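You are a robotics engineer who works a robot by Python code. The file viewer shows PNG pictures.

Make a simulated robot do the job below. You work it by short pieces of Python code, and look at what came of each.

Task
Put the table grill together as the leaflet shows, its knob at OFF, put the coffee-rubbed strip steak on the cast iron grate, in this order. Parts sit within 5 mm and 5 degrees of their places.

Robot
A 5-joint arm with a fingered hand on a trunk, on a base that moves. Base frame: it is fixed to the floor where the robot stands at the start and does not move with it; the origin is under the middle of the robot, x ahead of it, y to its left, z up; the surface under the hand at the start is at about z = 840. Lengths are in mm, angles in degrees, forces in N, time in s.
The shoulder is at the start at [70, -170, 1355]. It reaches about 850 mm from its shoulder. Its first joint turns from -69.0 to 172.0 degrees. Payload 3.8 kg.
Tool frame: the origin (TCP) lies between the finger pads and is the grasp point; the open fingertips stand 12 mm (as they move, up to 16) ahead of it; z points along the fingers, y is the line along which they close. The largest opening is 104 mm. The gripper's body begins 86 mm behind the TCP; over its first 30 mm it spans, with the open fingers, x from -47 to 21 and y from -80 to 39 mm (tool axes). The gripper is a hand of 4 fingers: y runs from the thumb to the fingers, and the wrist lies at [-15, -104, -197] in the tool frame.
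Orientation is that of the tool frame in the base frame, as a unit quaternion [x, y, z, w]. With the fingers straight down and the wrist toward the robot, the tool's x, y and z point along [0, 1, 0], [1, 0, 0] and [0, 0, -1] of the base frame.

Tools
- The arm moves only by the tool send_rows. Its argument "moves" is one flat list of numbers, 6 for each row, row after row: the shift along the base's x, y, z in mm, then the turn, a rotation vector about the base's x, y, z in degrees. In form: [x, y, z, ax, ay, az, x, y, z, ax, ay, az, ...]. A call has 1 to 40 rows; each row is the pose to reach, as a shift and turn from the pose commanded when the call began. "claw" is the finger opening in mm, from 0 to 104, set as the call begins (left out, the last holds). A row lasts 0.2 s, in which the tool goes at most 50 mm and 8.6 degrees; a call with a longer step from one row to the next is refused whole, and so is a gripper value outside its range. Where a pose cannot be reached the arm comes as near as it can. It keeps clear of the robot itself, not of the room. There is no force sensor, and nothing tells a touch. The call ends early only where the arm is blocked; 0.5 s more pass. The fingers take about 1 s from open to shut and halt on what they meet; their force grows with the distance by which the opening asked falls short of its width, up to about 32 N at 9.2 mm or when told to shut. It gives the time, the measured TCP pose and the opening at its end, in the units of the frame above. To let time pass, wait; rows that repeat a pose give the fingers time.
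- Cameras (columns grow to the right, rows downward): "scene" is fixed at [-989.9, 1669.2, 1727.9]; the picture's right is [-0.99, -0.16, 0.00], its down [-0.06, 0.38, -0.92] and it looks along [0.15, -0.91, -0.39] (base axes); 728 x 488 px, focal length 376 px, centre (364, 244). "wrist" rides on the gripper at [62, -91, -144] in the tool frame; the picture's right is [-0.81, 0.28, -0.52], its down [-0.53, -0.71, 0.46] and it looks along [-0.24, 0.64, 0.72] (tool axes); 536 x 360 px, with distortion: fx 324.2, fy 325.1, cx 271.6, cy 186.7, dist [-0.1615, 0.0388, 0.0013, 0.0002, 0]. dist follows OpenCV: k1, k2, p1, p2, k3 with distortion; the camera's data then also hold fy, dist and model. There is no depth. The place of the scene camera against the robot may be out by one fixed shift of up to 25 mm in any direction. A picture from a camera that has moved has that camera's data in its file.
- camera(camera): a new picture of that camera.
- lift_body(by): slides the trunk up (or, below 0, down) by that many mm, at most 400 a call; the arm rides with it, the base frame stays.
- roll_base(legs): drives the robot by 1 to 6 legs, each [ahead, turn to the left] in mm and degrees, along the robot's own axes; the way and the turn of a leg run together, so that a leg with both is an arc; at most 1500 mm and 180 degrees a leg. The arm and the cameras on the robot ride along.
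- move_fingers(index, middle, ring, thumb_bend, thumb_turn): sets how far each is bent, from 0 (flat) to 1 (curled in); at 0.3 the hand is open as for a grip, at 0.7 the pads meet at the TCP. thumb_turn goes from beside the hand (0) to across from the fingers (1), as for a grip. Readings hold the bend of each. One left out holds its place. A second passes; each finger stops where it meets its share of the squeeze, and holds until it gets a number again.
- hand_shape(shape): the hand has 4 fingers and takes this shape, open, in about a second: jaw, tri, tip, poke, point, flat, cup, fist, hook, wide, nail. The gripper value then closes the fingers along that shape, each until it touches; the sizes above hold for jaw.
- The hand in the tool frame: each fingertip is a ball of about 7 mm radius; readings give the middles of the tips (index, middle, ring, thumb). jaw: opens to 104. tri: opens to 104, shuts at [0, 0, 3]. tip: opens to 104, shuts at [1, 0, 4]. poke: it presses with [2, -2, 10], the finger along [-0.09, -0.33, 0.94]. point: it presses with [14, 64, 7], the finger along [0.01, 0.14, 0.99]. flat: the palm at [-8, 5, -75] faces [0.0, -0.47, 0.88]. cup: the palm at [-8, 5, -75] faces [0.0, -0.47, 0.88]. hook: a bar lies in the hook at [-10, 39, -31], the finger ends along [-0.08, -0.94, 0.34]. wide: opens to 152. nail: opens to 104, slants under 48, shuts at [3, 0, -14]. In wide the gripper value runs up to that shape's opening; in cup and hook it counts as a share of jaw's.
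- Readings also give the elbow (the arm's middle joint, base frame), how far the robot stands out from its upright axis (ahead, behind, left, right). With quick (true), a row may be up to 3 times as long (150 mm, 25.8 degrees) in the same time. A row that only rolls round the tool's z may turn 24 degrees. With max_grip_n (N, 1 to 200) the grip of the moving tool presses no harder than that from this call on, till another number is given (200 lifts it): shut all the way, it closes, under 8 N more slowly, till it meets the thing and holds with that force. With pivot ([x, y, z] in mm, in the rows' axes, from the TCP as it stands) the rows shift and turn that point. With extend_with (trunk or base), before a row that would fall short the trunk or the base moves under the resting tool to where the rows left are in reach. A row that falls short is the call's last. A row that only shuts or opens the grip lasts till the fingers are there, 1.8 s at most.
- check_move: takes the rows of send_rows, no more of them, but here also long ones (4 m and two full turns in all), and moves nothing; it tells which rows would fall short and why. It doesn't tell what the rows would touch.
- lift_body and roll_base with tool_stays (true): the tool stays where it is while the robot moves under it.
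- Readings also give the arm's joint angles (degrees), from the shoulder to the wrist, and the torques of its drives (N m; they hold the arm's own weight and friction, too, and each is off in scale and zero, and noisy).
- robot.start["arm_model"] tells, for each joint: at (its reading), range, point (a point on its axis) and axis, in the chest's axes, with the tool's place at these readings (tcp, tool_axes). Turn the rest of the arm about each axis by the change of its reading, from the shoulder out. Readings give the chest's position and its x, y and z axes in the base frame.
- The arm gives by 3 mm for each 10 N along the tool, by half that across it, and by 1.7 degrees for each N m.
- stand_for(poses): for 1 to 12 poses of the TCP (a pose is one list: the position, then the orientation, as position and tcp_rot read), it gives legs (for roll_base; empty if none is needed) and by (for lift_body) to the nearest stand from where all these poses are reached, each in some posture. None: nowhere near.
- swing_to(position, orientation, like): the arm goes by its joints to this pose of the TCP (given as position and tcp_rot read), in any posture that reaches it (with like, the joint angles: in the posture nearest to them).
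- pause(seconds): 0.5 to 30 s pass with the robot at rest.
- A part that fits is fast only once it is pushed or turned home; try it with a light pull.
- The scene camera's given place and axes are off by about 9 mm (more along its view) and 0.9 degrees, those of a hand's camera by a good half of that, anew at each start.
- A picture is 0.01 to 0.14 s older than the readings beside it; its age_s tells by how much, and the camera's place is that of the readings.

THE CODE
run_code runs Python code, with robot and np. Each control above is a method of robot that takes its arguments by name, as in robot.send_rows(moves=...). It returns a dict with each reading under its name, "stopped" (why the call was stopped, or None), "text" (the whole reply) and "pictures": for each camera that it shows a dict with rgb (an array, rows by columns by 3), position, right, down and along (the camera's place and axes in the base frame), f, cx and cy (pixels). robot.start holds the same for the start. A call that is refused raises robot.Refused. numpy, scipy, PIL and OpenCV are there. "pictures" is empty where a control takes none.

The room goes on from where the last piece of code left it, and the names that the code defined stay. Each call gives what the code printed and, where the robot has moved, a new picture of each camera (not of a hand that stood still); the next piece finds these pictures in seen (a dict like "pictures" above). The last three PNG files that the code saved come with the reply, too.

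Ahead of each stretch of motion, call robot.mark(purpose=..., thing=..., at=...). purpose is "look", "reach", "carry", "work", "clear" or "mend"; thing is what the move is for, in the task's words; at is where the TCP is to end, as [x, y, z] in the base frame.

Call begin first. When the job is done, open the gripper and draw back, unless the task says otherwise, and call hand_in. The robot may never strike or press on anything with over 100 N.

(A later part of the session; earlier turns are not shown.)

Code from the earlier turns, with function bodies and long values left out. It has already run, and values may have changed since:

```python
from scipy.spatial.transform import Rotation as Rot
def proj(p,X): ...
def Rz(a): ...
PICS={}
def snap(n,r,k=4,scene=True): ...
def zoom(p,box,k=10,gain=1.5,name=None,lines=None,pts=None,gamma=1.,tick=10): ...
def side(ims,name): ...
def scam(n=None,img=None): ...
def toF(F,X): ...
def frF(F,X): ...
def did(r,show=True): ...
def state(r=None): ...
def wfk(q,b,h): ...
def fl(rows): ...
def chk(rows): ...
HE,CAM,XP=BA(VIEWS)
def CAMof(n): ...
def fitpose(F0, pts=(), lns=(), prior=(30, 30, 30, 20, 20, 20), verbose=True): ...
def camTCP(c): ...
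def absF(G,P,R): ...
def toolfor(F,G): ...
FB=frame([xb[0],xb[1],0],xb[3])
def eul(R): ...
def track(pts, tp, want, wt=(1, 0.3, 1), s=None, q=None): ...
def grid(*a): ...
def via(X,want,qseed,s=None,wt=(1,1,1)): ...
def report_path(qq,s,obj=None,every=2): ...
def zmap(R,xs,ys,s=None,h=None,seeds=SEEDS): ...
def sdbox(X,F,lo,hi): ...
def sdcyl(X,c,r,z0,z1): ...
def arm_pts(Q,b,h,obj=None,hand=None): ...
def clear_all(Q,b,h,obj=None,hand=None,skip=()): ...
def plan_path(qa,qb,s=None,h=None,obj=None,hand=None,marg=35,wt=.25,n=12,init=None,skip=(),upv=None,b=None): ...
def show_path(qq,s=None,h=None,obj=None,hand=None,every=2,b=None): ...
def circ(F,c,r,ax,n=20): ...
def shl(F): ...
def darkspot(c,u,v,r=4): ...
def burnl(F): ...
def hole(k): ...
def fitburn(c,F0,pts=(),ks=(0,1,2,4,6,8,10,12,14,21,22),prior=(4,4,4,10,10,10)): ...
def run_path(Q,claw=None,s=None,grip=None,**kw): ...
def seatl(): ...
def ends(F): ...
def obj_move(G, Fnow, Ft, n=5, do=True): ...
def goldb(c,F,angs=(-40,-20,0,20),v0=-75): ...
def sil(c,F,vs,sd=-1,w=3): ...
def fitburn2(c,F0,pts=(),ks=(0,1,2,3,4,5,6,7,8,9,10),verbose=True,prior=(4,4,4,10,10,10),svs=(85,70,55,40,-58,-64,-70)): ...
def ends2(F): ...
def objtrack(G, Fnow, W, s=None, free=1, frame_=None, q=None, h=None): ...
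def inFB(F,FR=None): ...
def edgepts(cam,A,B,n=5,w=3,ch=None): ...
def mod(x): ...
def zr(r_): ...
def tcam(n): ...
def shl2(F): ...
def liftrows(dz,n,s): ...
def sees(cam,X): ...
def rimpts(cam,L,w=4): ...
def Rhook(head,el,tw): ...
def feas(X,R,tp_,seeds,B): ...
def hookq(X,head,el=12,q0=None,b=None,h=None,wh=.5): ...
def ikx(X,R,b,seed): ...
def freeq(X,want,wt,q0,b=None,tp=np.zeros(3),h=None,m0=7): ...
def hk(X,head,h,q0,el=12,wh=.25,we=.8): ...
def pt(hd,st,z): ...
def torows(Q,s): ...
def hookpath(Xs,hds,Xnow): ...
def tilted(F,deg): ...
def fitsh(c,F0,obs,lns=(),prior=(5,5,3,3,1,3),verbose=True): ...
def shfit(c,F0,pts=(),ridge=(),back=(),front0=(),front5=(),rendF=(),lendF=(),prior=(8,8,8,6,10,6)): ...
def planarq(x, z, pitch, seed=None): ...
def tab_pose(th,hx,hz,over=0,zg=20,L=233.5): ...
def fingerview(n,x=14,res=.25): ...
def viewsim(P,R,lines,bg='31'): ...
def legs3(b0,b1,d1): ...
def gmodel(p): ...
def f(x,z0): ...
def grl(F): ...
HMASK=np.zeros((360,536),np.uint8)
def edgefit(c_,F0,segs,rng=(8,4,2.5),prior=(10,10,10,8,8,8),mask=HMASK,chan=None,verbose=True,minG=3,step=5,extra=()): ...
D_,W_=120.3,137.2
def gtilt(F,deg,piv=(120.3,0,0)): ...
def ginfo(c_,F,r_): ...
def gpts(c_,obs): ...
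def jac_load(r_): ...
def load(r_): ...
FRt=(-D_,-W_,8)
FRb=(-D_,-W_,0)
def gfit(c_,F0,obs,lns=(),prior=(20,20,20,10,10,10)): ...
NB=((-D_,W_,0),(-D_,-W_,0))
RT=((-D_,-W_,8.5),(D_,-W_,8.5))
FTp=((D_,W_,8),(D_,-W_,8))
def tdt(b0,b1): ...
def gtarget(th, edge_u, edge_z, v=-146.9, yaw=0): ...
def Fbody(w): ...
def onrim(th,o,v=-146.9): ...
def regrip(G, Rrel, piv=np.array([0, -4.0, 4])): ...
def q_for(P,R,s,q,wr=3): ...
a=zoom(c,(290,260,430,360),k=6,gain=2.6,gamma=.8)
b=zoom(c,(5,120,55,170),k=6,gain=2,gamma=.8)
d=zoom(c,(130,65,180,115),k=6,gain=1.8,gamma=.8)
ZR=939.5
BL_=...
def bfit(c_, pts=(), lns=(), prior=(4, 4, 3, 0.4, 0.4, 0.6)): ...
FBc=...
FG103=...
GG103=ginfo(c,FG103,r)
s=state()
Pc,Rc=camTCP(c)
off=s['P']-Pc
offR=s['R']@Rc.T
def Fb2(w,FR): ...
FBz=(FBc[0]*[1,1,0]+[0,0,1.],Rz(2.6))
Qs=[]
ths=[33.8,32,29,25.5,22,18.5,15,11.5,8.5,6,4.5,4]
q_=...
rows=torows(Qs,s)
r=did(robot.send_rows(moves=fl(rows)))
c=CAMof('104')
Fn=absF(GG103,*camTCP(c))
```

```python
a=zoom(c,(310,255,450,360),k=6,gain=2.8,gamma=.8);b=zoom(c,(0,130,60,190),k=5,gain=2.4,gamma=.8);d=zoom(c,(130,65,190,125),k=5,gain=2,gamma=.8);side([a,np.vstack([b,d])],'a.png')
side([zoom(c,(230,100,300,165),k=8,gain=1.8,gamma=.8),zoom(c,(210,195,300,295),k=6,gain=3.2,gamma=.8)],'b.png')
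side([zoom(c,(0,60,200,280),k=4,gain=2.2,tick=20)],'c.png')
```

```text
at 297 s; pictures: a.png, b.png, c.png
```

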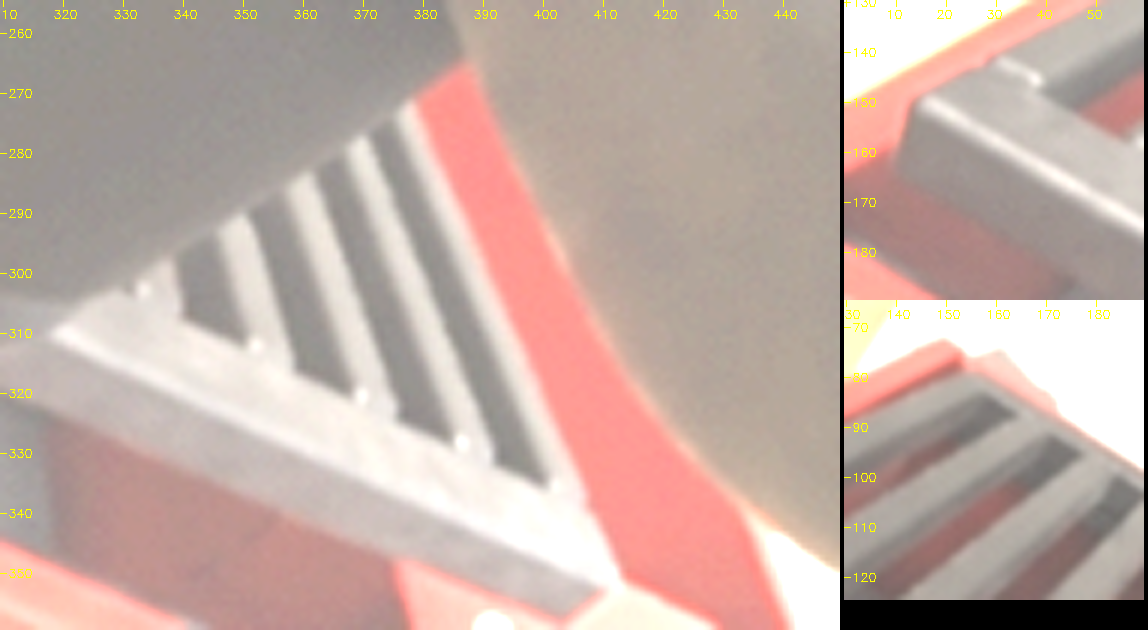

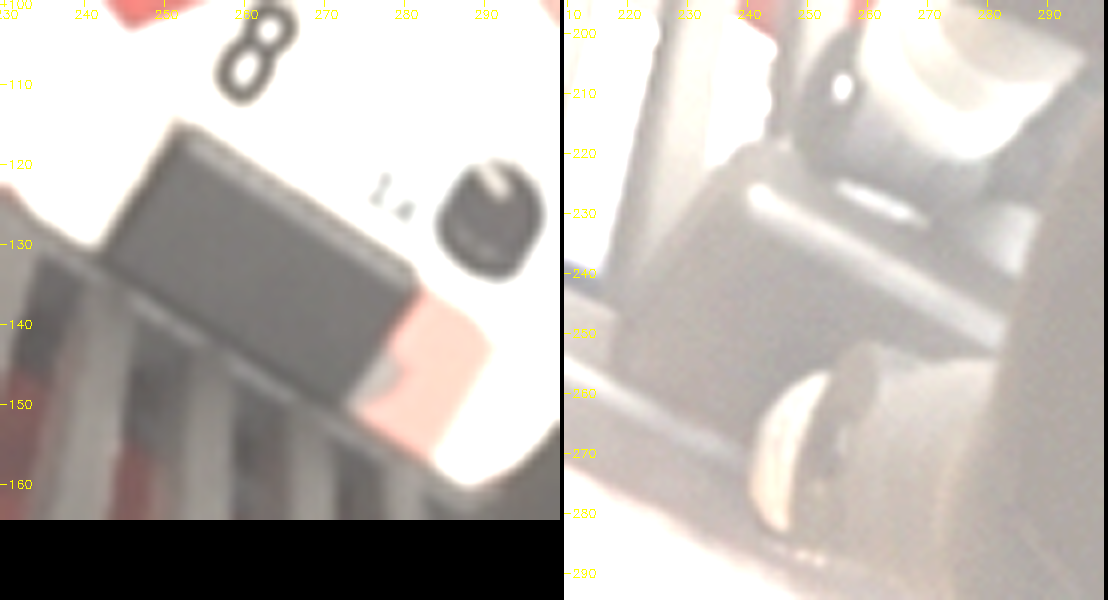

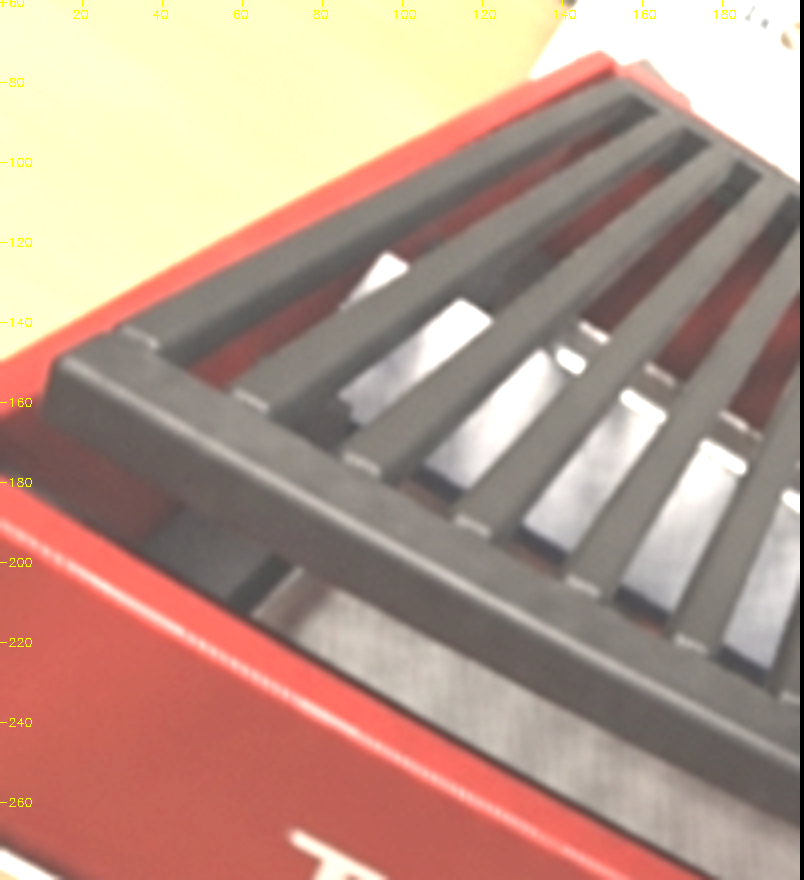

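```python
FBc=bfit(c,[((0,0,ZR),150,72.4)],[('Lo',0,149.5),('Lo',60,118),('Lo',130,80),('Li',0,164.5),('Li',100,104.5),('Fi',0,178),('Fi',100,234),('Fi',172,279),('Fi',310,344.5),('Fi',342,359),('Fo',0,191),('Fo',140,278),('Ro',433.5,340),('Ro',441,359)])
FG104=gfit(c,Fn,[('FLt',13.8,148.8),('FLb',9.8,163.5),('BLt',155.5,78.5),('fOL',251.8,114.3),('fOR',282.3,134.5),('nTL',239.5,225),('nBL',218,255),(FRt,413,351.5),(FRb,404.5,358.5)],[NB+(317,323.7),NB+(375,347.5),NB+(64,196.5),NB+(238,286),RT+(378.5,271),RT+(407.5,337),FTp+(288,161)])
GG104=ginfo(c,FG104,r);print(inFB(FG104,FBc));print(toF(FBc,frF(FG104,[(D_,W_,0),(D_,-W_,0),(-D_,W_,0),(-D_,-W_,0)])))
zoom(c,(0,0,536,360),k=2,gain=2,gamma=.8,name='a.png',lines=grl(FG104)+[frF(FBc,L_) for L_ in BL_.values()],tick=50);
```

```text
pose [373.96 -52.22 936.69] ypr [2.8, 0.1, -0.0] res [-0.83 -1.05 -0.46  1.14 -1.18 -0.   -0.72  0.56 -3.65  2.19 -1.14 -1.07 -0.66  5.88 -0.27 -0.32] sd [0.9  0.79 0.56 0.26 0.29 0.23]
body offset [ 1.3   2.99 -2.81]
pose [370.71  -5.54 945.56] ypr [3.9, -4.6, -1.8] res [-0.81  1.53 -0.3  -0.76  0.88 -0.4   0.36  1.3  -1.01 -0.04 -0.16  2.92 -1.83  3.71  0.11  1.12  0.71  0.12  3.66  1.77  3.    2.49  1.07  0.52  0.46] sd [0.35 0.24 0.31 0.13 0.14 0.14]
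yaw,roll,tilt [ 4.02 -1.78  4.59] rel ypr [-3.1  27.39  1.93] tips [[-104.1, 9.0, 22.3], [-104.4, -7.6, 22.7], [-123.6, 0.6, 15.4]] far corners [[480.7, 139.4, 931.7], [499.9, -134.2, 940.2]]
[-130.99 -153.23  948.41    1.25   -1.73    4.65]
[[ -14.1   -13.8   934.52]
 [  -8.12 -288.01  942.82]
 [-253.86  -18.44  954.01]
 [-247.88 -292.65  962.3 ]]
at 297 s; pictures: a.png
```

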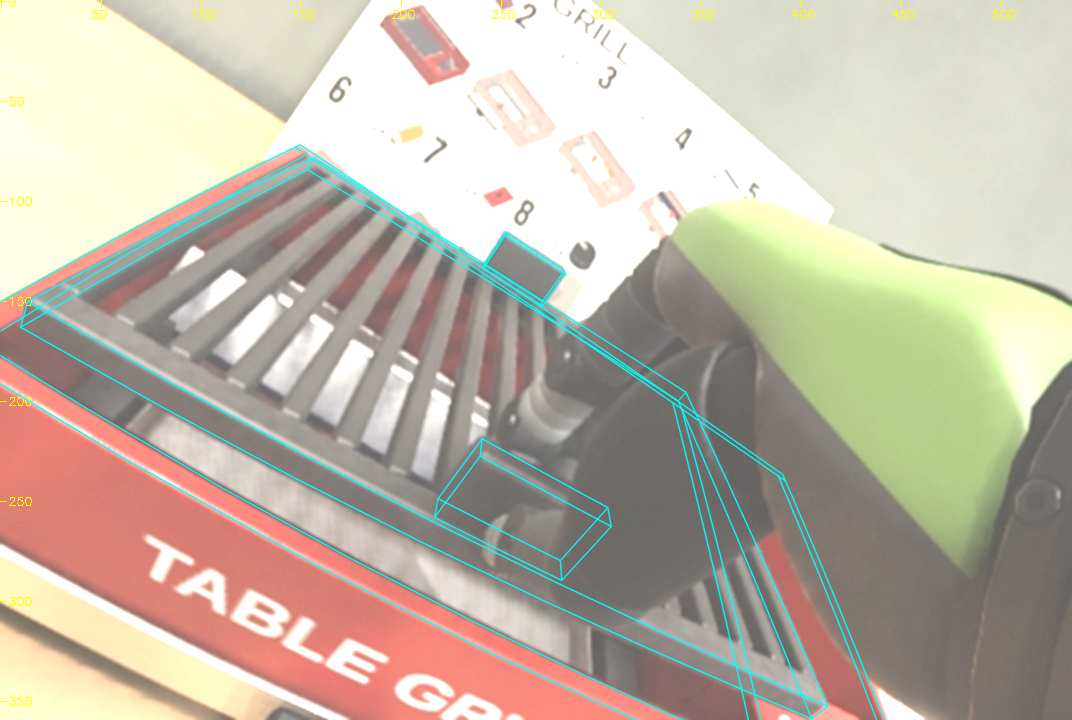

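```python
s=state();d=FB[1]@np.array([0,7.5,0])+[0,0,-6]
Qs=track([s['P']+d*t for t in(.2,.55,.85,1)],np.zeros(3),eul(s['R'])+[1.,1.5,0],wt=(1,1,1),s=s);print(Qs[-1],eul(s['dR']@wfk(Qs[-1],s['b'],s['h'])[1]))
Qs[0]=s['q']+(Qs[-1]-s['q'])*.2;Qs[1]=s['q']+(Qs[-1]-s['q'])*.55;Qs[2]=s['q']+(Qs[-1]-s['q'])*.85
r=did(robot.send_rows(moves=fl(torows(Qs,s))));zr(r);load(r)
snap('105',r);c=CAMof('105');Fn=absF(GG104,*camTCP(c));print(inFB(Fn))
a=zoom(c,(310,255,450,360),k=6,gain=2.5,gamma=.8);b=zoom(c,(0,125,60,185),k=5,gain=2.2,gamma=.8);d=zoom(c,(130,65,190,125),k=5,gain=1.8,gamma=.8);side([a,np.vstack([b,d])],'a.png')
side([zoom(c,(230,100,300,165),k=8,gain=1.8,gamma=.8),zoom(c,(210,195,300,295),k=6,gain=3,gamma=.8)],'b.png')
side([zoom(c,(0,60,200,280),k=4,gain=2.2,tick=20)],'c.png')
```

```text
[-18.19   0.12 106.38 -26.68  -0.46] [ 2.5  24.34 -0.54]
None t 298.4 P [259.1, -5.2, 974.3] w 0.0 q [-18.3, 0.2, 106.3, -26.3, -0.2] base [-194.9, 138.2, 2.0] h 1480.9 ypr [2.3, 24.6, -0.5]
q [-18.3   0.2 106.3 -26.3  -0.2] h 1480.9 z 974.3 fk z-h -506.9 torq [ 6.49  0.4  12.66  3.38  0.23] tips [[9.5, 7.9, 5.6], [-8.1, 7.8, 4.6], [-25.7, -3.7, -66.1], [0.0, -12.9, 2.5]] 0.0
extra torque [ 4.31 -0.21  5.77  2.48] levers [ 0.38 -0.01  0.46  0.18]
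[-130.17 -143.64  944.42    1.9    -2.08    2.84]
at 298 s; pictures: scene, wrist, a.png, b.png, c.png
```

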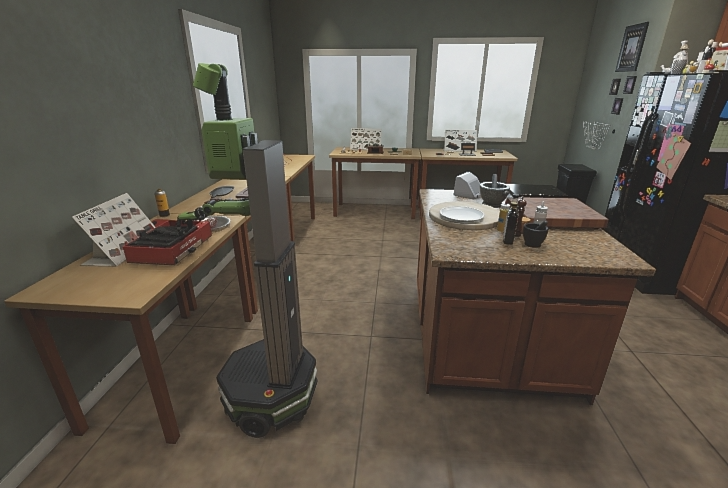

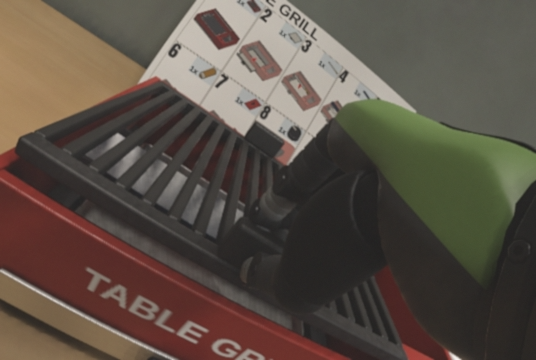

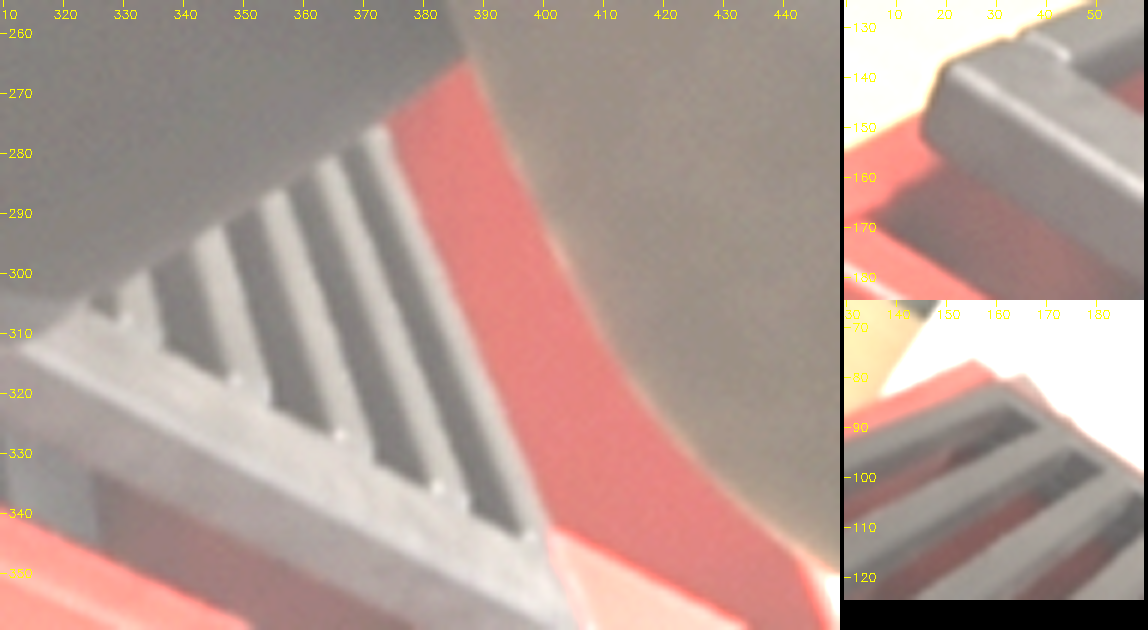

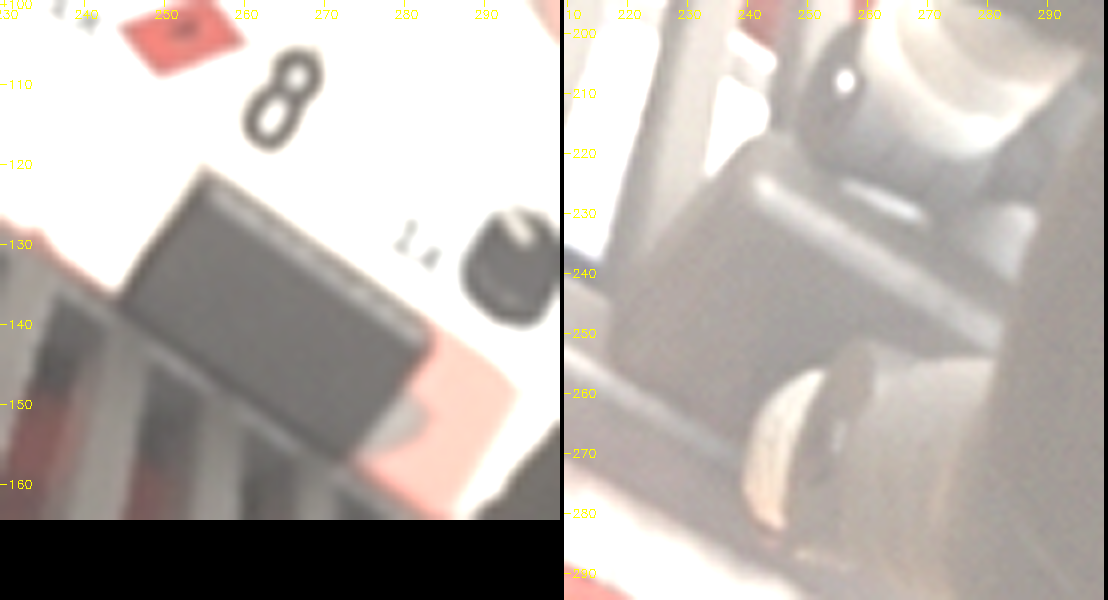

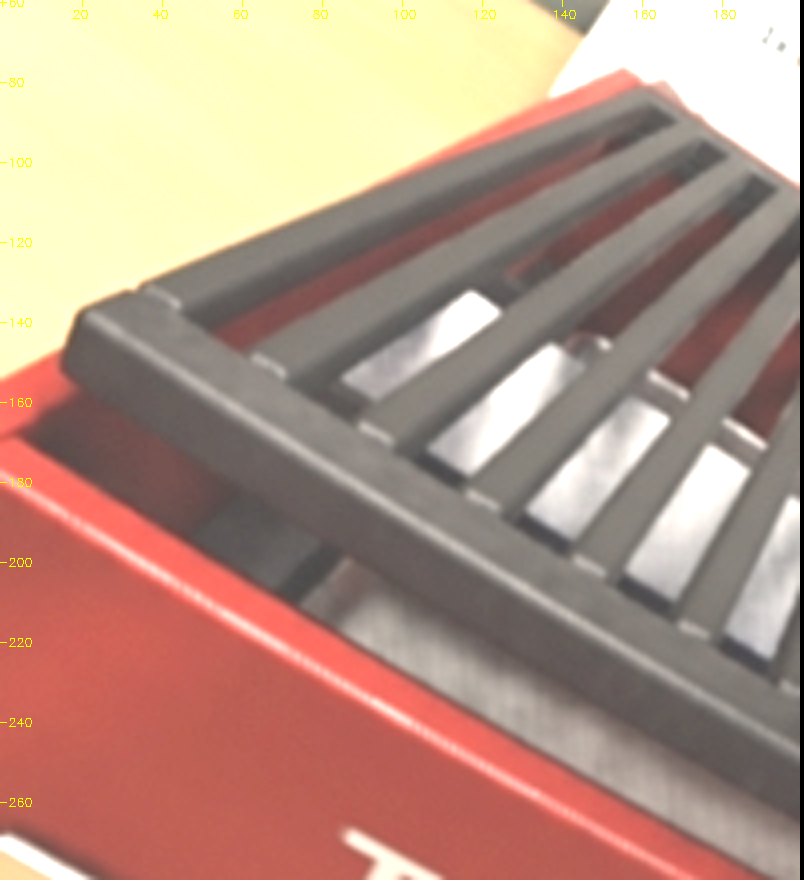

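```python
FBc=bfit(c,[((0,0,ZR),155.7,76.4),((-252,-7.8,ZR),4.5,168.3)],[('Lo',0,154.5),('Lo',14,147),('Lo',100,103.5),('Lo',136,84.5),('Li',20,156.5),('Fi',100,226),('Fi',176,279),('Fi',310,341.5),('Fi',351,359),('Ro',443,348.5),('Ro',448.5,359)],prior=(3,3,1.5,.3,.3,.5))
FG105=gfit(c,Fn,[('FLt',19.3,137.3),('FLb',14.3,152),('BLt',161.3,80.3),('fOL',254.8,120),('fOR',284,141.3),('nTL',240.3,224),('nBL',217,253)],[NB+(325,333),NB+(378,359),NB+(78,190.5),NB+(238,286),RT+(374,275),RT+(401,342),FTp+(285,164)])
GG105=ginfo(c,FG105,r)
for FR_ in(FBc,FB): print(inFB(FG105,FR_));print(toF(FR_,frF(FG105,[(D_,W_,0),(D_,-W_,0),(-D_,W_,0),(-D_,-W_,0)])))
```

```text
pose [372.25 -54.2  938.46] ypr [2.7, -0.0, 0.1] res [ 0.5  -0.24 -1.12 -0.64 -0.15 -0.12  0.82 -1.15 -1.65 -1.71  9.01  0.99 -1.25 -0.46  0.43] sd [0.87 0.62 0.51 0.19 0.23 0.19]
body offset [-0.5   1.08 -1.04]
pose [369.46  -1.33 942.45] ypr [2.4, -3.8, 0.1] res [-0.51  0.29  0.07 -2.08  1.34 -0.63  1.01  1.14 -0.07 -0.1  -0.17  2.22 -1.67  3.94  2.47  1.91 -0.54  1.38  1.25 -0.31 -0.71] sd [0.5  0.29 0.34 0.15 0.15 0.15]
yaw,roll,tilt [2.42 0.12 3.79] rel ypr [-0.13 28.44 -0.65] tips [[-103.0, 10.0, 22.3], [-103.7, -7.6, 23.3], [-122.9, 0.6, 15.2]] far corners [[483.6, 140.8, 934.8], [495.2, -133.3, 934.2]]
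[-130.34 -147.05  943.37   -0.24   -0.01    3.78]
[[  -9.74  -10.35  935.4 ]
 [ -10.87 -284.75  935.46]
 [-249.82   -9.36  951.27]
 [-250.94 -283.76  951.33]]
[-131.07 -145.98  942.45    0.01    0.12    3.79]
[[ -11.05   -8.75  934.79]
 [ -11.01 -283.15  934.22]
 [-251.13   -8.82  950.68]
 [-251.08 -283.21  950.11]]
at 298 s; pictures: none, as the robot has not moved
```

```python
s=state();Qs=[];q_=s['q'];e0=eul(s['R'])
for t in(.1,.3,.55,.8,1):
    P=s['P']+FB[1]@np.array([1.0*min(1,t*2.5)-1.2*t,0,-18*t])+FB[1]@np.array([.6*min(1,t*2.5),0,0]);q_=track([P],np.zeros(3),e0+[0,4.2*t,0],wt=(1,1,1),s=s,q=q_)[0];Qs.append(q_)
r=did(robot.send_rows(moves=fl(torows(np.array(Qs),s))));zr(r);load(r)
snap('106',r);c=CAMof('106');Fn=absF(GG105,*camTCP(c));print(inFB(Fn))
zoom(c,(0,0,536,360),k=2,gain=2,gamma=.8,name='a.png',tick=50);zoom(scam('106'),(115,205,215,265),k=12,gain=1.7,name='b.png');
```

```text
None t 299.9 P [260.0, -4.2, 958.3] w 0.0 q [-19.0, 0.2, 100.6, -15.4, -0.3] base [-194.9, 138.2, 2.0] h 1480.3 ypr [2.3, 29.3, -0.4]
q [-19.    0.2 100.6 -15.4  -0.3] h 1480.3 z 958.3 fk z-h -522.8 torq [ 5.39 -0.44 10.86  2.99  0.07] tips [[11.4, 7.9, 6.3], [-8.2, 7.0, 6.2], [-25.7, -3.7, -66.1], [0.0, -12.9, 2.5]] 0.0
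extra torque [ 3.48 -1.05  4.05  2.06] levers [ 0.38 -0.01  0.46  0.19]
[-128.61 -144.86  935.53    0.11    0.13   -0.85]
at 300 s; pictures: scene, wrist, a.png, b.png
```

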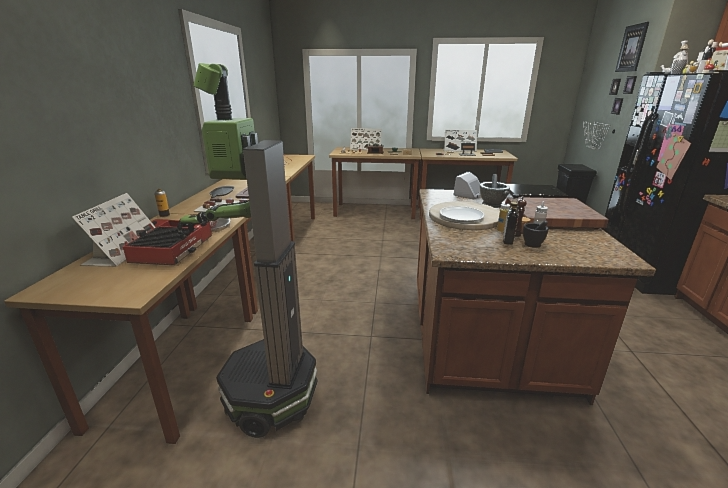

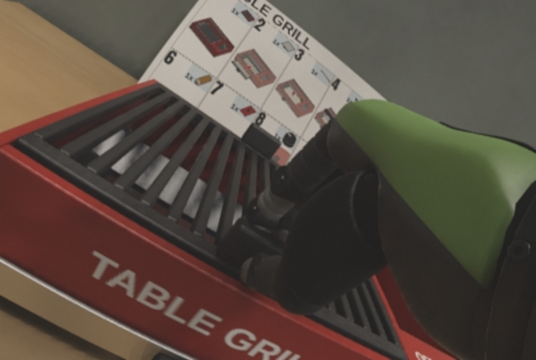

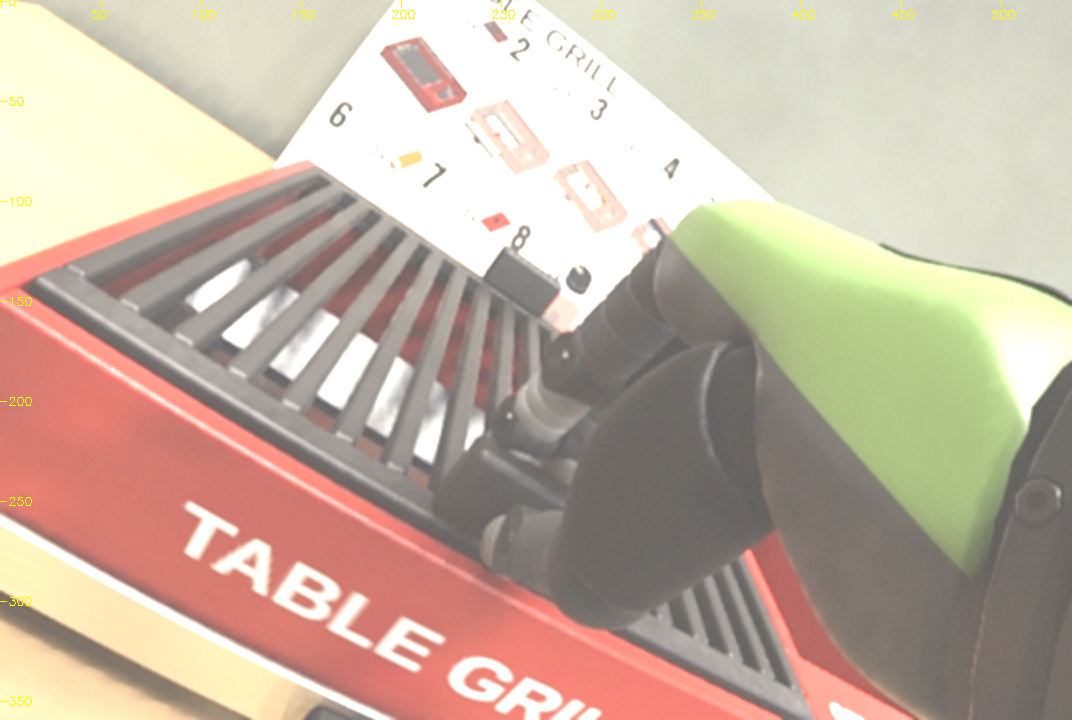

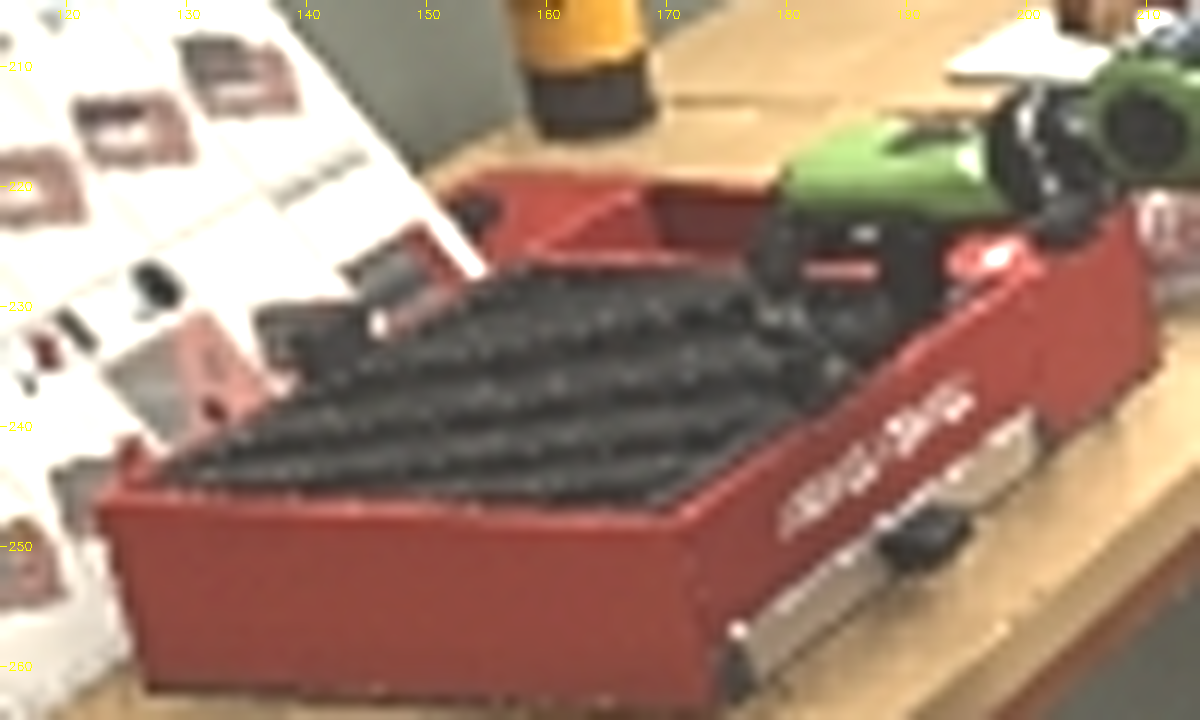

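```python
s=state();q1=track([s['P']+[0,0,-2.5]],np.zeros(3),eul(s['R']),wt=(1,1,1),s=s)
r=did(robot.send_rows(moves=fl(torows(q1,s))));zr(r);load(r)
robot.mark(purpose='clear',thing='cast iron grate',at=[250,-5,1030])
r=did(robot.send_rows(moves=[0]*12,claw=24));zr(r);load(r)
snap('107',r);c=CAMof('107')
FGt=(frF(FB,(-130,-146.9,931)),FB[1])
zoom(c,(0,0,536,360),k=2,gain=2,gamma=.8,name='a.png',tick=50);side([zoom(tcam('106'),(0,110,120,200),k=5,gain=2),zoom(c,(0,110,120,200),k=5,gain=2)],'b.png')
```

```text
None t 300.3 P [259.9, -3.7, 958.1] w 0.0 q [-18.9, 0.1, 100.4, -15.0, -0.4] base [-194.9, 138.2, 2.0] h 1480.7 ypr [2.3, 29.3, -0.4]
q [-18.9   0.1 100.4 -15.   -0.4] h 1480.7 z 958.1 fk z-h -522.5 torq [5.33 0.03 8.85 2.53 0.15] tips [[9.8, 9.5, 5.3], [-9.4, 6.6, 5.9], [-25.7, -3.7, -66.1], [-1.0, -13.0, 1.9]] 0.0
extra torque [ 3.4  -0.55  2.04  1.59] levers [ 0.38 -0.01  0.46  0.19]
None t 302.0 P [265.6, -2.7, 962.1] w 29.2 q [-18.4, 0.0, 100.4, -15.0, -0.7] base [-194.8, 138.2, 2.0] h 1481.3 ypr [2.6, 30.1, -0.6]
q [-18.4   0.  100.4 -15.   -0.7] h 1481.3 z 962.1 fk z-h -519.1 torq [-1.82 -0.08  3.06 -0.69  0.13] tips [[8.5, 18.4, 4.1], [-8.9, 19.3, 4.5], [-24.9, -7.4, -54.9], [-0.9, -22.0, 2.4]] 29.2
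extra torque [-3.91 -0.64 -3.76 -1.63] levers [ 0.39 -0.01  0.47  0.19]
at 302 s; pictures: scene, wrist, a.png, b.png
```

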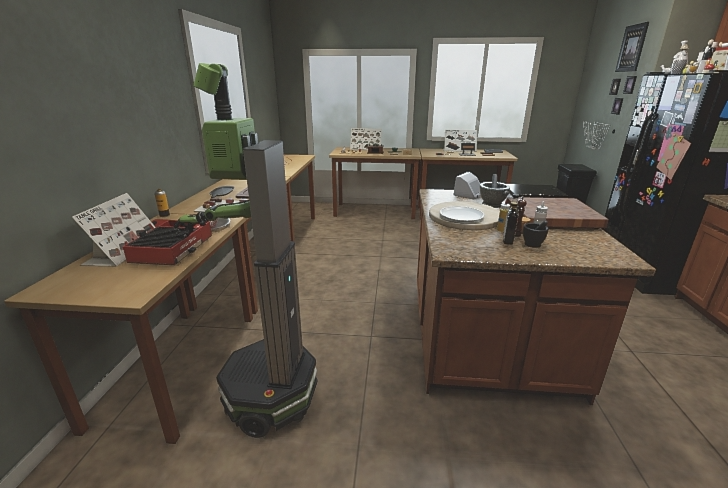

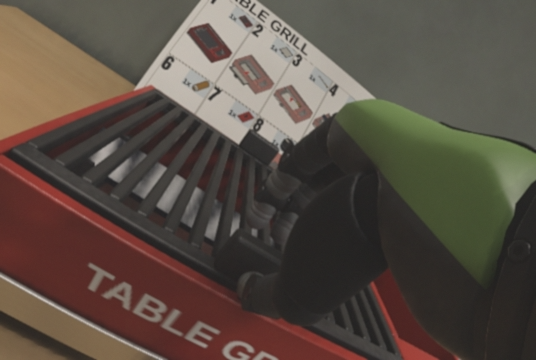

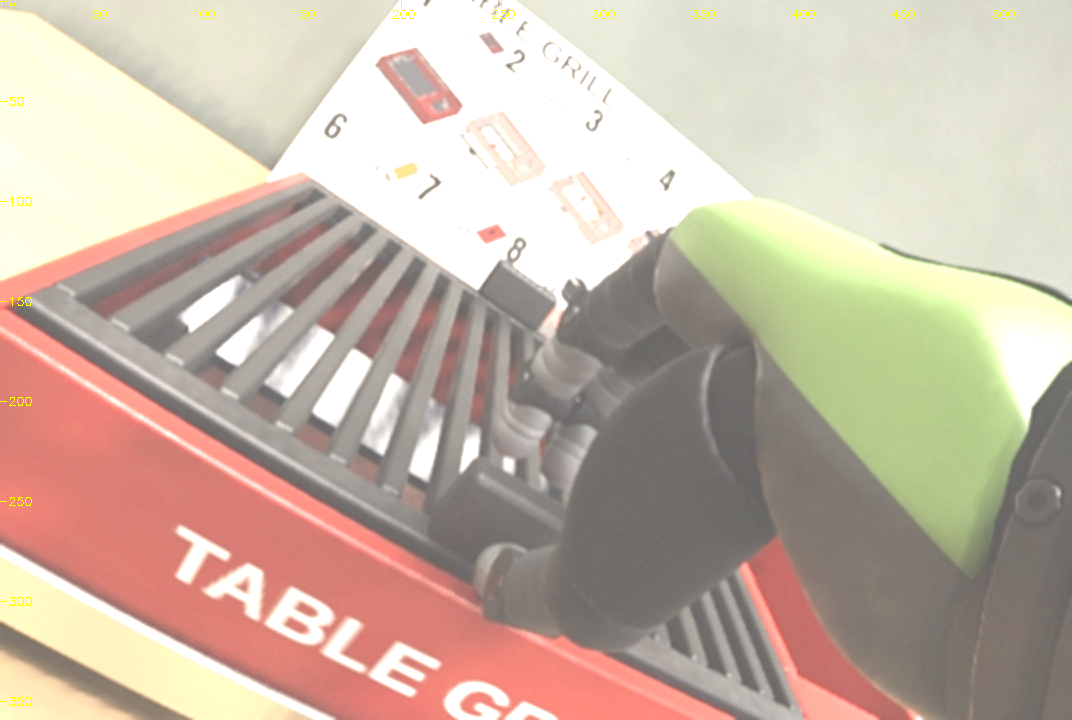

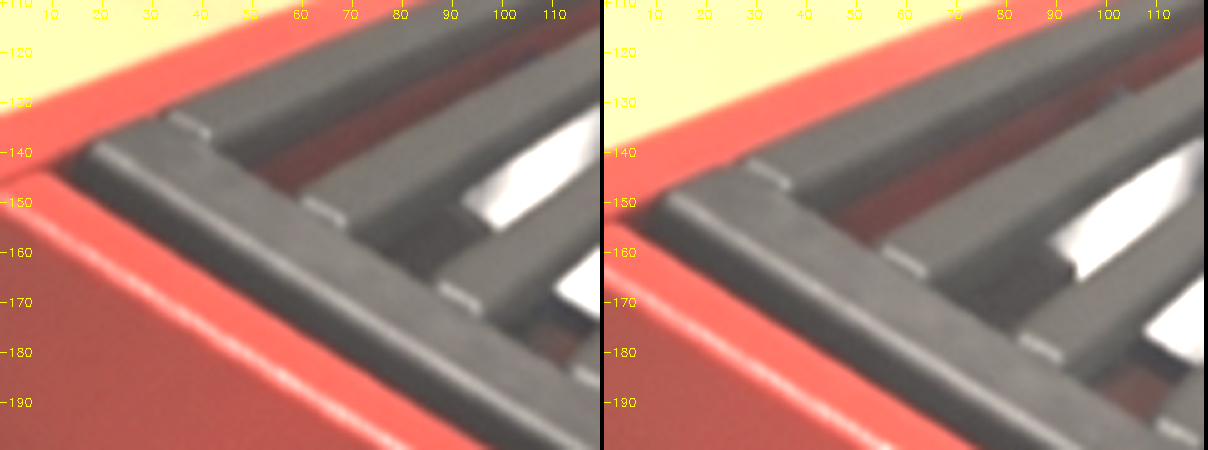

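```python
s=state();Qs=[];q_=s['q'];e0=eul(s['R'])
for dz,du,dp in((6,-3,0),(22,-5,-1),(46,-8,-5),(72,-12,-11),(92,-16,-17),(100,-18,-20)):
    q_=track([s['P']+FB[1]@np.array([du,0,dz])],np.zeros(3),e0+[0,dp,0],wt=(1,1,1),s=s,q=q_)[0];Qs.append(q_)
r=did(robot.send_rows(moves=fl(torows(np.array(Qs),s))));zr(r)
snap('108',r);c=CAMof('108')
zoom(c,(0,0,536,360),k=2,gain=1.8,gamma=.8,name='a.png',tick=50,lines=grl(FGt));zoom(c,(40,60,400,360),k=3,gain=2,name='b.png',tick=50);
```

```text
None t 304.4 P [244.7, -3.4, 1050.6] w 24.1 q [-11.6, -0.1, 125.3, -67.7, -0.9] base [-194.9, 138.2, 2.0] h 1481.2 ypr [2.6, 9.0, -0.5]
q [-11.6  -0.1 125.3 -67.7  -0.9] h 1481.2 z 1050.6 fk z-h -430.3 torq [3.67 0.49 6.32 0.89 0.02] tips [[8.5, 18.4, 4.1], [-8.9, 19.3, 4.5], [-24.9, -7.4, -54.9], [1.1, -21.2, 2.7]] 24.1
at 304 s; pictures: scene, wrist, a.png, b.png
```

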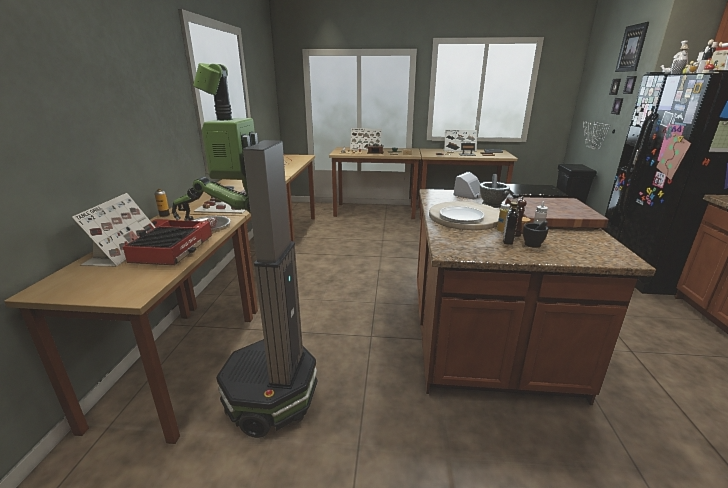

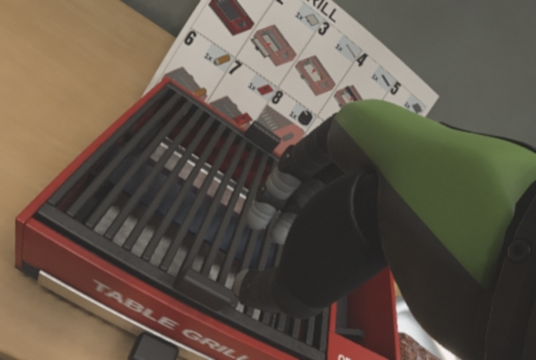

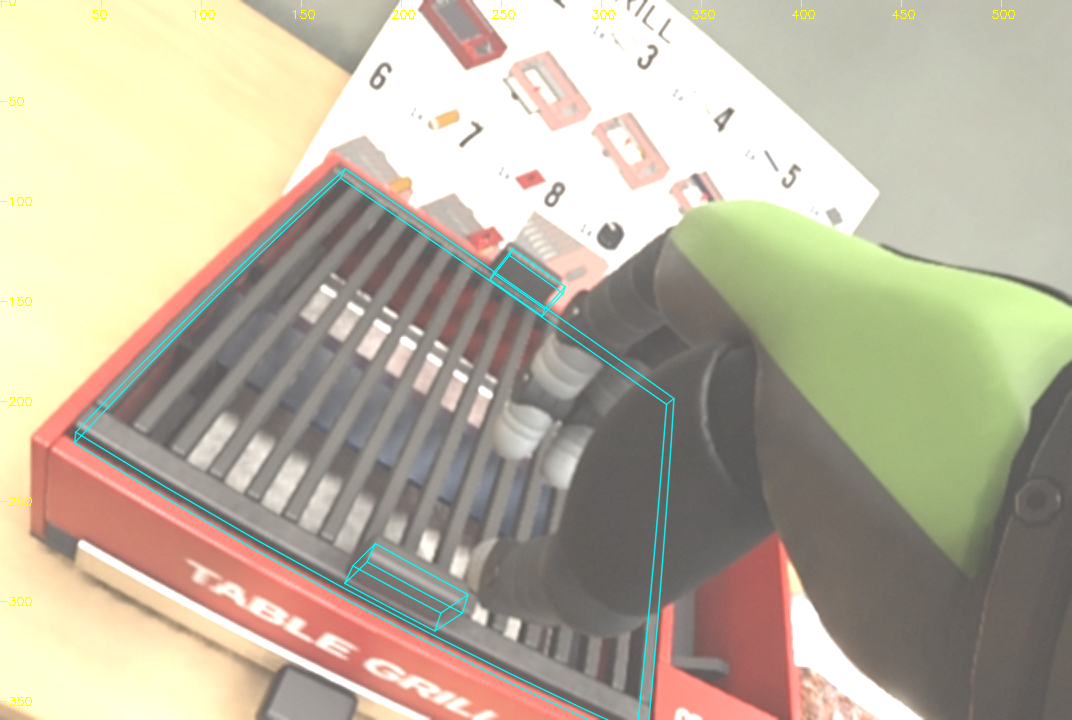

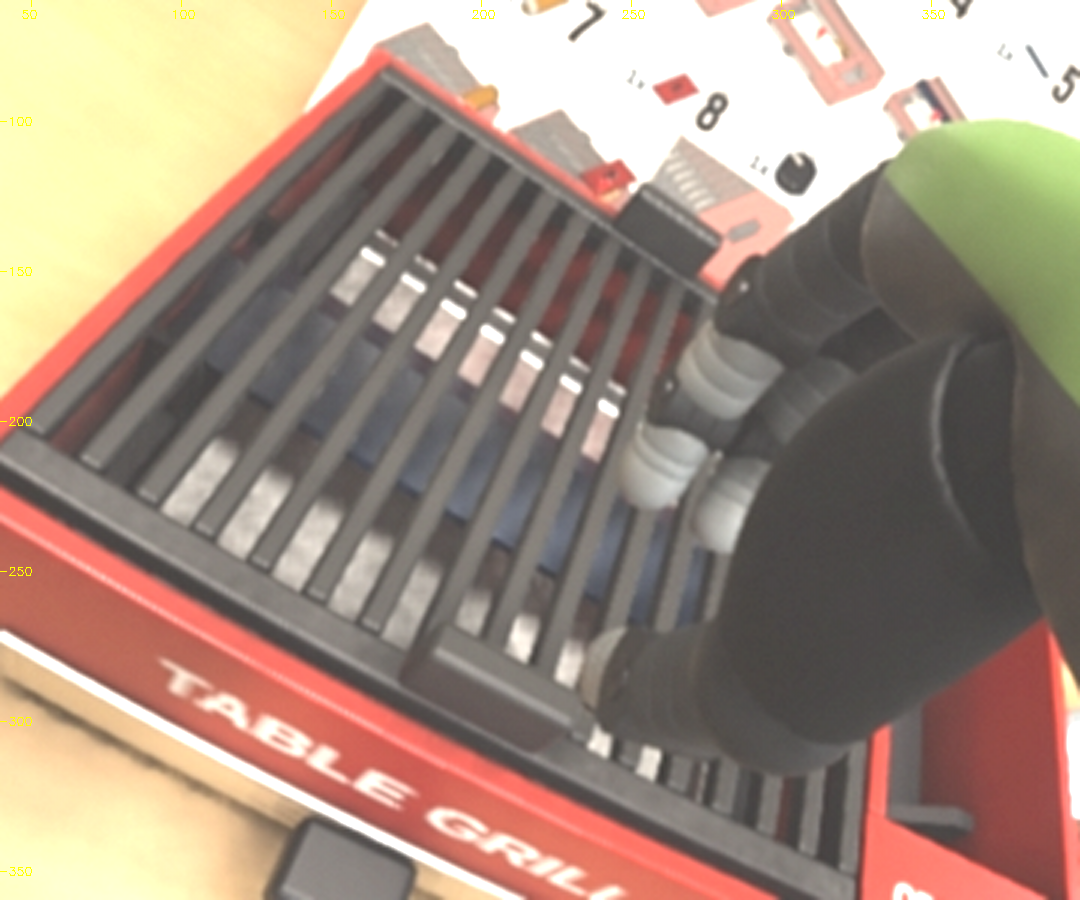

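```python
def rectify(n,src,dst_size=(1200,800)):
    pass
a=zoom(tcam('87'),(110,35,200,125),k=8,gain=1.5);b=zoom(tcam('93'),(110,40,200,130),k=8,gain=1.5);side([a,b],'a.png')
a=zoom(tcam('87'),(175,85,265,165),k=8,gain=1.5);b=zoom(tcam('88'),(255,55,375,155),k=6,gain=1.5);side([a,b],'b.png')
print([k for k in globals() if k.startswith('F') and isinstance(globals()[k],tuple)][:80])
# which stored pictures see the cartridge bay
bay=frF(FB,[(-110,-342,870),(-230,-342,890),(-20,-342,890)])
for n in PICS:
    if n in CAM or PICS[n].get('r'):
        try: c_=CAM[n] if n in CAM else CAMof(n)
        except Exception as e: continue
        uv=proj(c_,bay);d=(bay-c_['position']);ok=(d@c_['along']/np.linalg.norm(d,axis=1)>.65)&(uv[:,0]>0)&(uv[:,0]<535)&(uv[:,1]>0)&(uv[:,1]<359)
        vis=[bool(o and not HMASK[int(p[1]),int(p[0])]) for o,p in zip(ok,uv)]
        if sum(vis)>=2: print(n,vis,toF(FB,c_['position']).round(),uv[0].round())
```

```text
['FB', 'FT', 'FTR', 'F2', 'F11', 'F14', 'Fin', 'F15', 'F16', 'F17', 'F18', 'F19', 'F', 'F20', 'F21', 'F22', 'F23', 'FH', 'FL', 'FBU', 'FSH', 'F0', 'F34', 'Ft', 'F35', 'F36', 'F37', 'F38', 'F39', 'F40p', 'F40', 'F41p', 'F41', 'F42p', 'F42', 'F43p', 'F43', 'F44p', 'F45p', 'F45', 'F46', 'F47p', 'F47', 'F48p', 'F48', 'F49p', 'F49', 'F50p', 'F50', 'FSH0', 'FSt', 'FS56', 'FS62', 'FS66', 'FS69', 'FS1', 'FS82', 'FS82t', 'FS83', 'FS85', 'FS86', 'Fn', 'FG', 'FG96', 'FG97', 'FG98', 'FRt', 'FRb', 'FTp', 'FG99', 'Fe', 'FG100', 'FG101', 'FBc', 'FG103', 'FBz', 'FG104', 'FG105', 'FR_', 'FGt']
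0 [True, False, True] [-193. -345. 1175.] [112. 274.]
at 304 s; pictures: a.png, b.png
```

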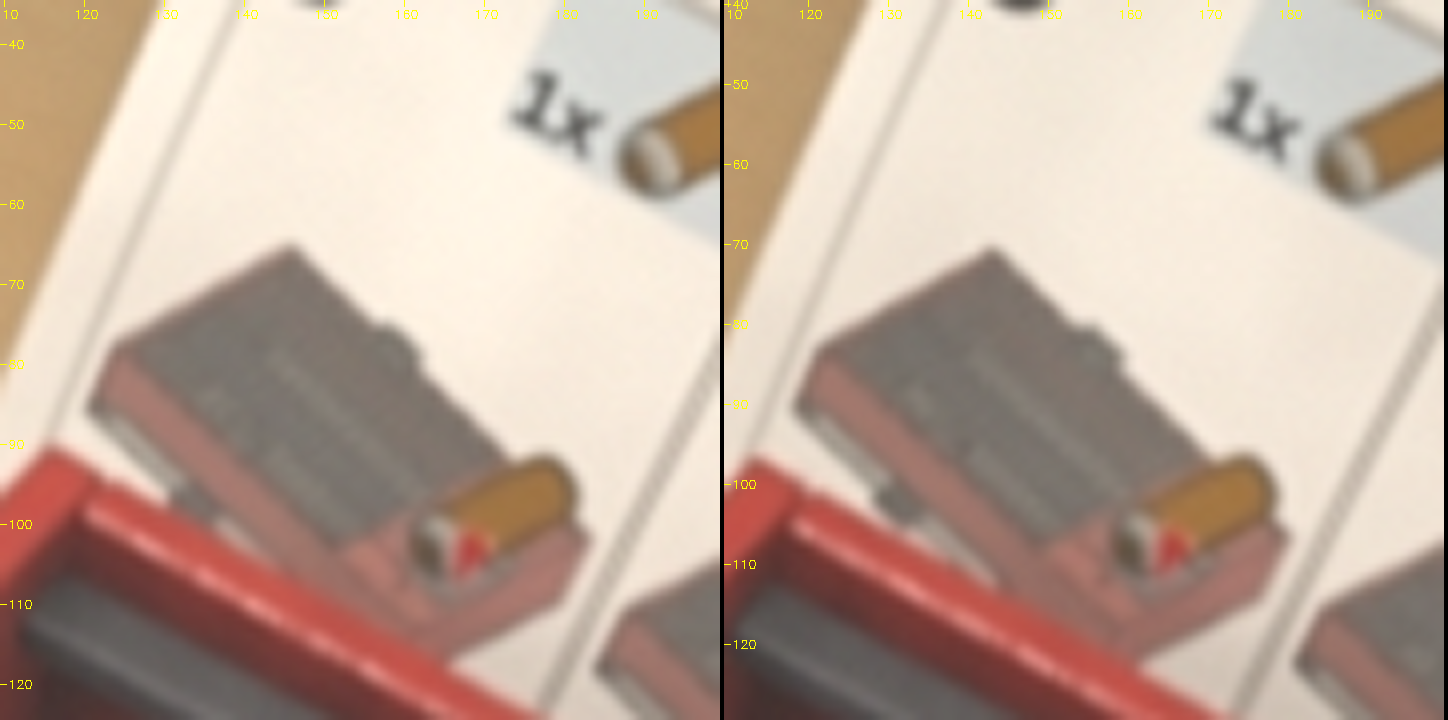

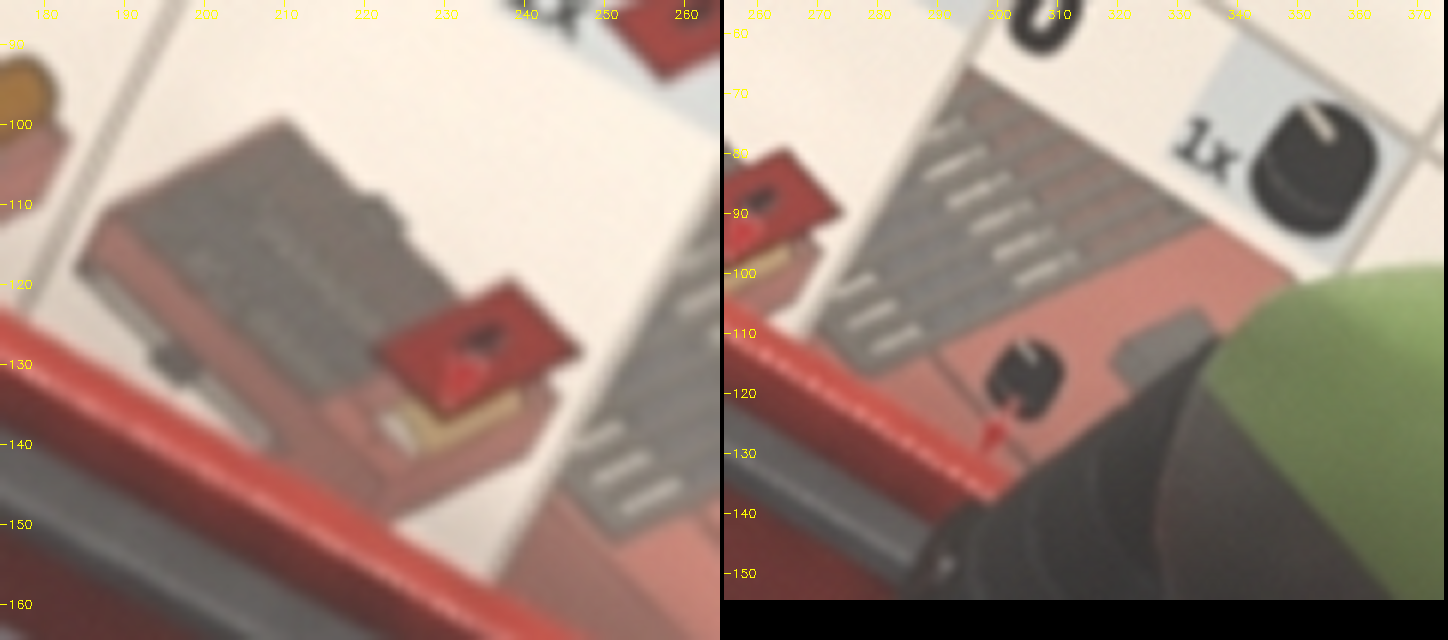

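```python
c0=CAM['0'];zoom(c0,(0,150,260,360),k=4,gain=2.6,gamma=.7,name='a.png',tick=20)
can=np.array([[782,-565,840],[782,-565,1040.]])
for n in PICS:
    if n in CAM:
        c_=CAM[n];uv=proj(c_,can);d=(can-c_['position']);ok=(d@c_['along']/np.linalg.norm(d,axis=1)>.65)&(uv[:,0]>0)&(uv[:,0]<535)&(uv[:,1]>0)&(uv[:,1]<359)
        vis=[bool(o and not HMASK[int(p[1]),int(p[0])]) for o,p in zip(ok,uv)]
        if sum(vis)>=1: print(n,vis,c_['position'].round(),uv.round().tolist())
side([zoom(CAM['102'],(260,290,380,360),k=6,gain=3,gamma=.7),zoom(CAM['93'],(330,260,450,360),k=5,gain=3,gamma=.7)],'b.png')
```

```text
16 [False, True] [-149.   22. 1151.] [[455.0, 172.0], [507.0, 130.0]]
17 [False, True] [-145.   47. 1151.] [[396.0, 111.0], [439.0, 64.0]]
18 [False, True] [-145.   47. 1151.] [[396.0, 112.0], [438.0, 64.0]]
19 [False, True] [-156.   19. 1144.] [[452.0, 166.0], [504.0, 123.0]]
31 [False, True] [ 455. -376. 1089.] [[354.0, 200.0], [488.0, 106.0]]
34 [False, True] [ 456. -376. 1100.] [[349.0, 204.0], [480.0, 113.0]]
70 [True, False] [ 558. -435. 1085.] [[140.0, 222.0], [335.0, 240.0]]
75 [True, True] [ 551. -510. 1193.] [[229.0, 290.0], [123.0, 202.0]]
76 [True, False] [ 552. -510. 1055.] [[166.0, 238.0], [-28.0, 62.0]]
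77 [True, False] [ 552. -510. 1055.] [[166.0, 237.0], [-29.0, 62.0]]
78 [True, False] [ 552. -510. 1022.] [[145.0, 220.0], [-102.0, 2.0]]
79 [True, False] [ 555. -503. 1028.] [[163.0, 176.0], [-59.0, -64.0]]
80 [True, True] [ 556. -503. 1061.] [[183.0, 195.0], [8.0, 6.0]]
81 [True, False] [ 530. -514. 1078.] [[149.0, 82.0], [-42.0, -220.0]]
82 [True, False] [ 530. -514. 1078.] [[149.0, 82.0], [-43.0, -220.0]]
83 [False, True] [ 502. -323. 1055.] [[357.0, 161.0], [503.0, 52.0]]
at 304 s; pictures: a.png, b.png
```

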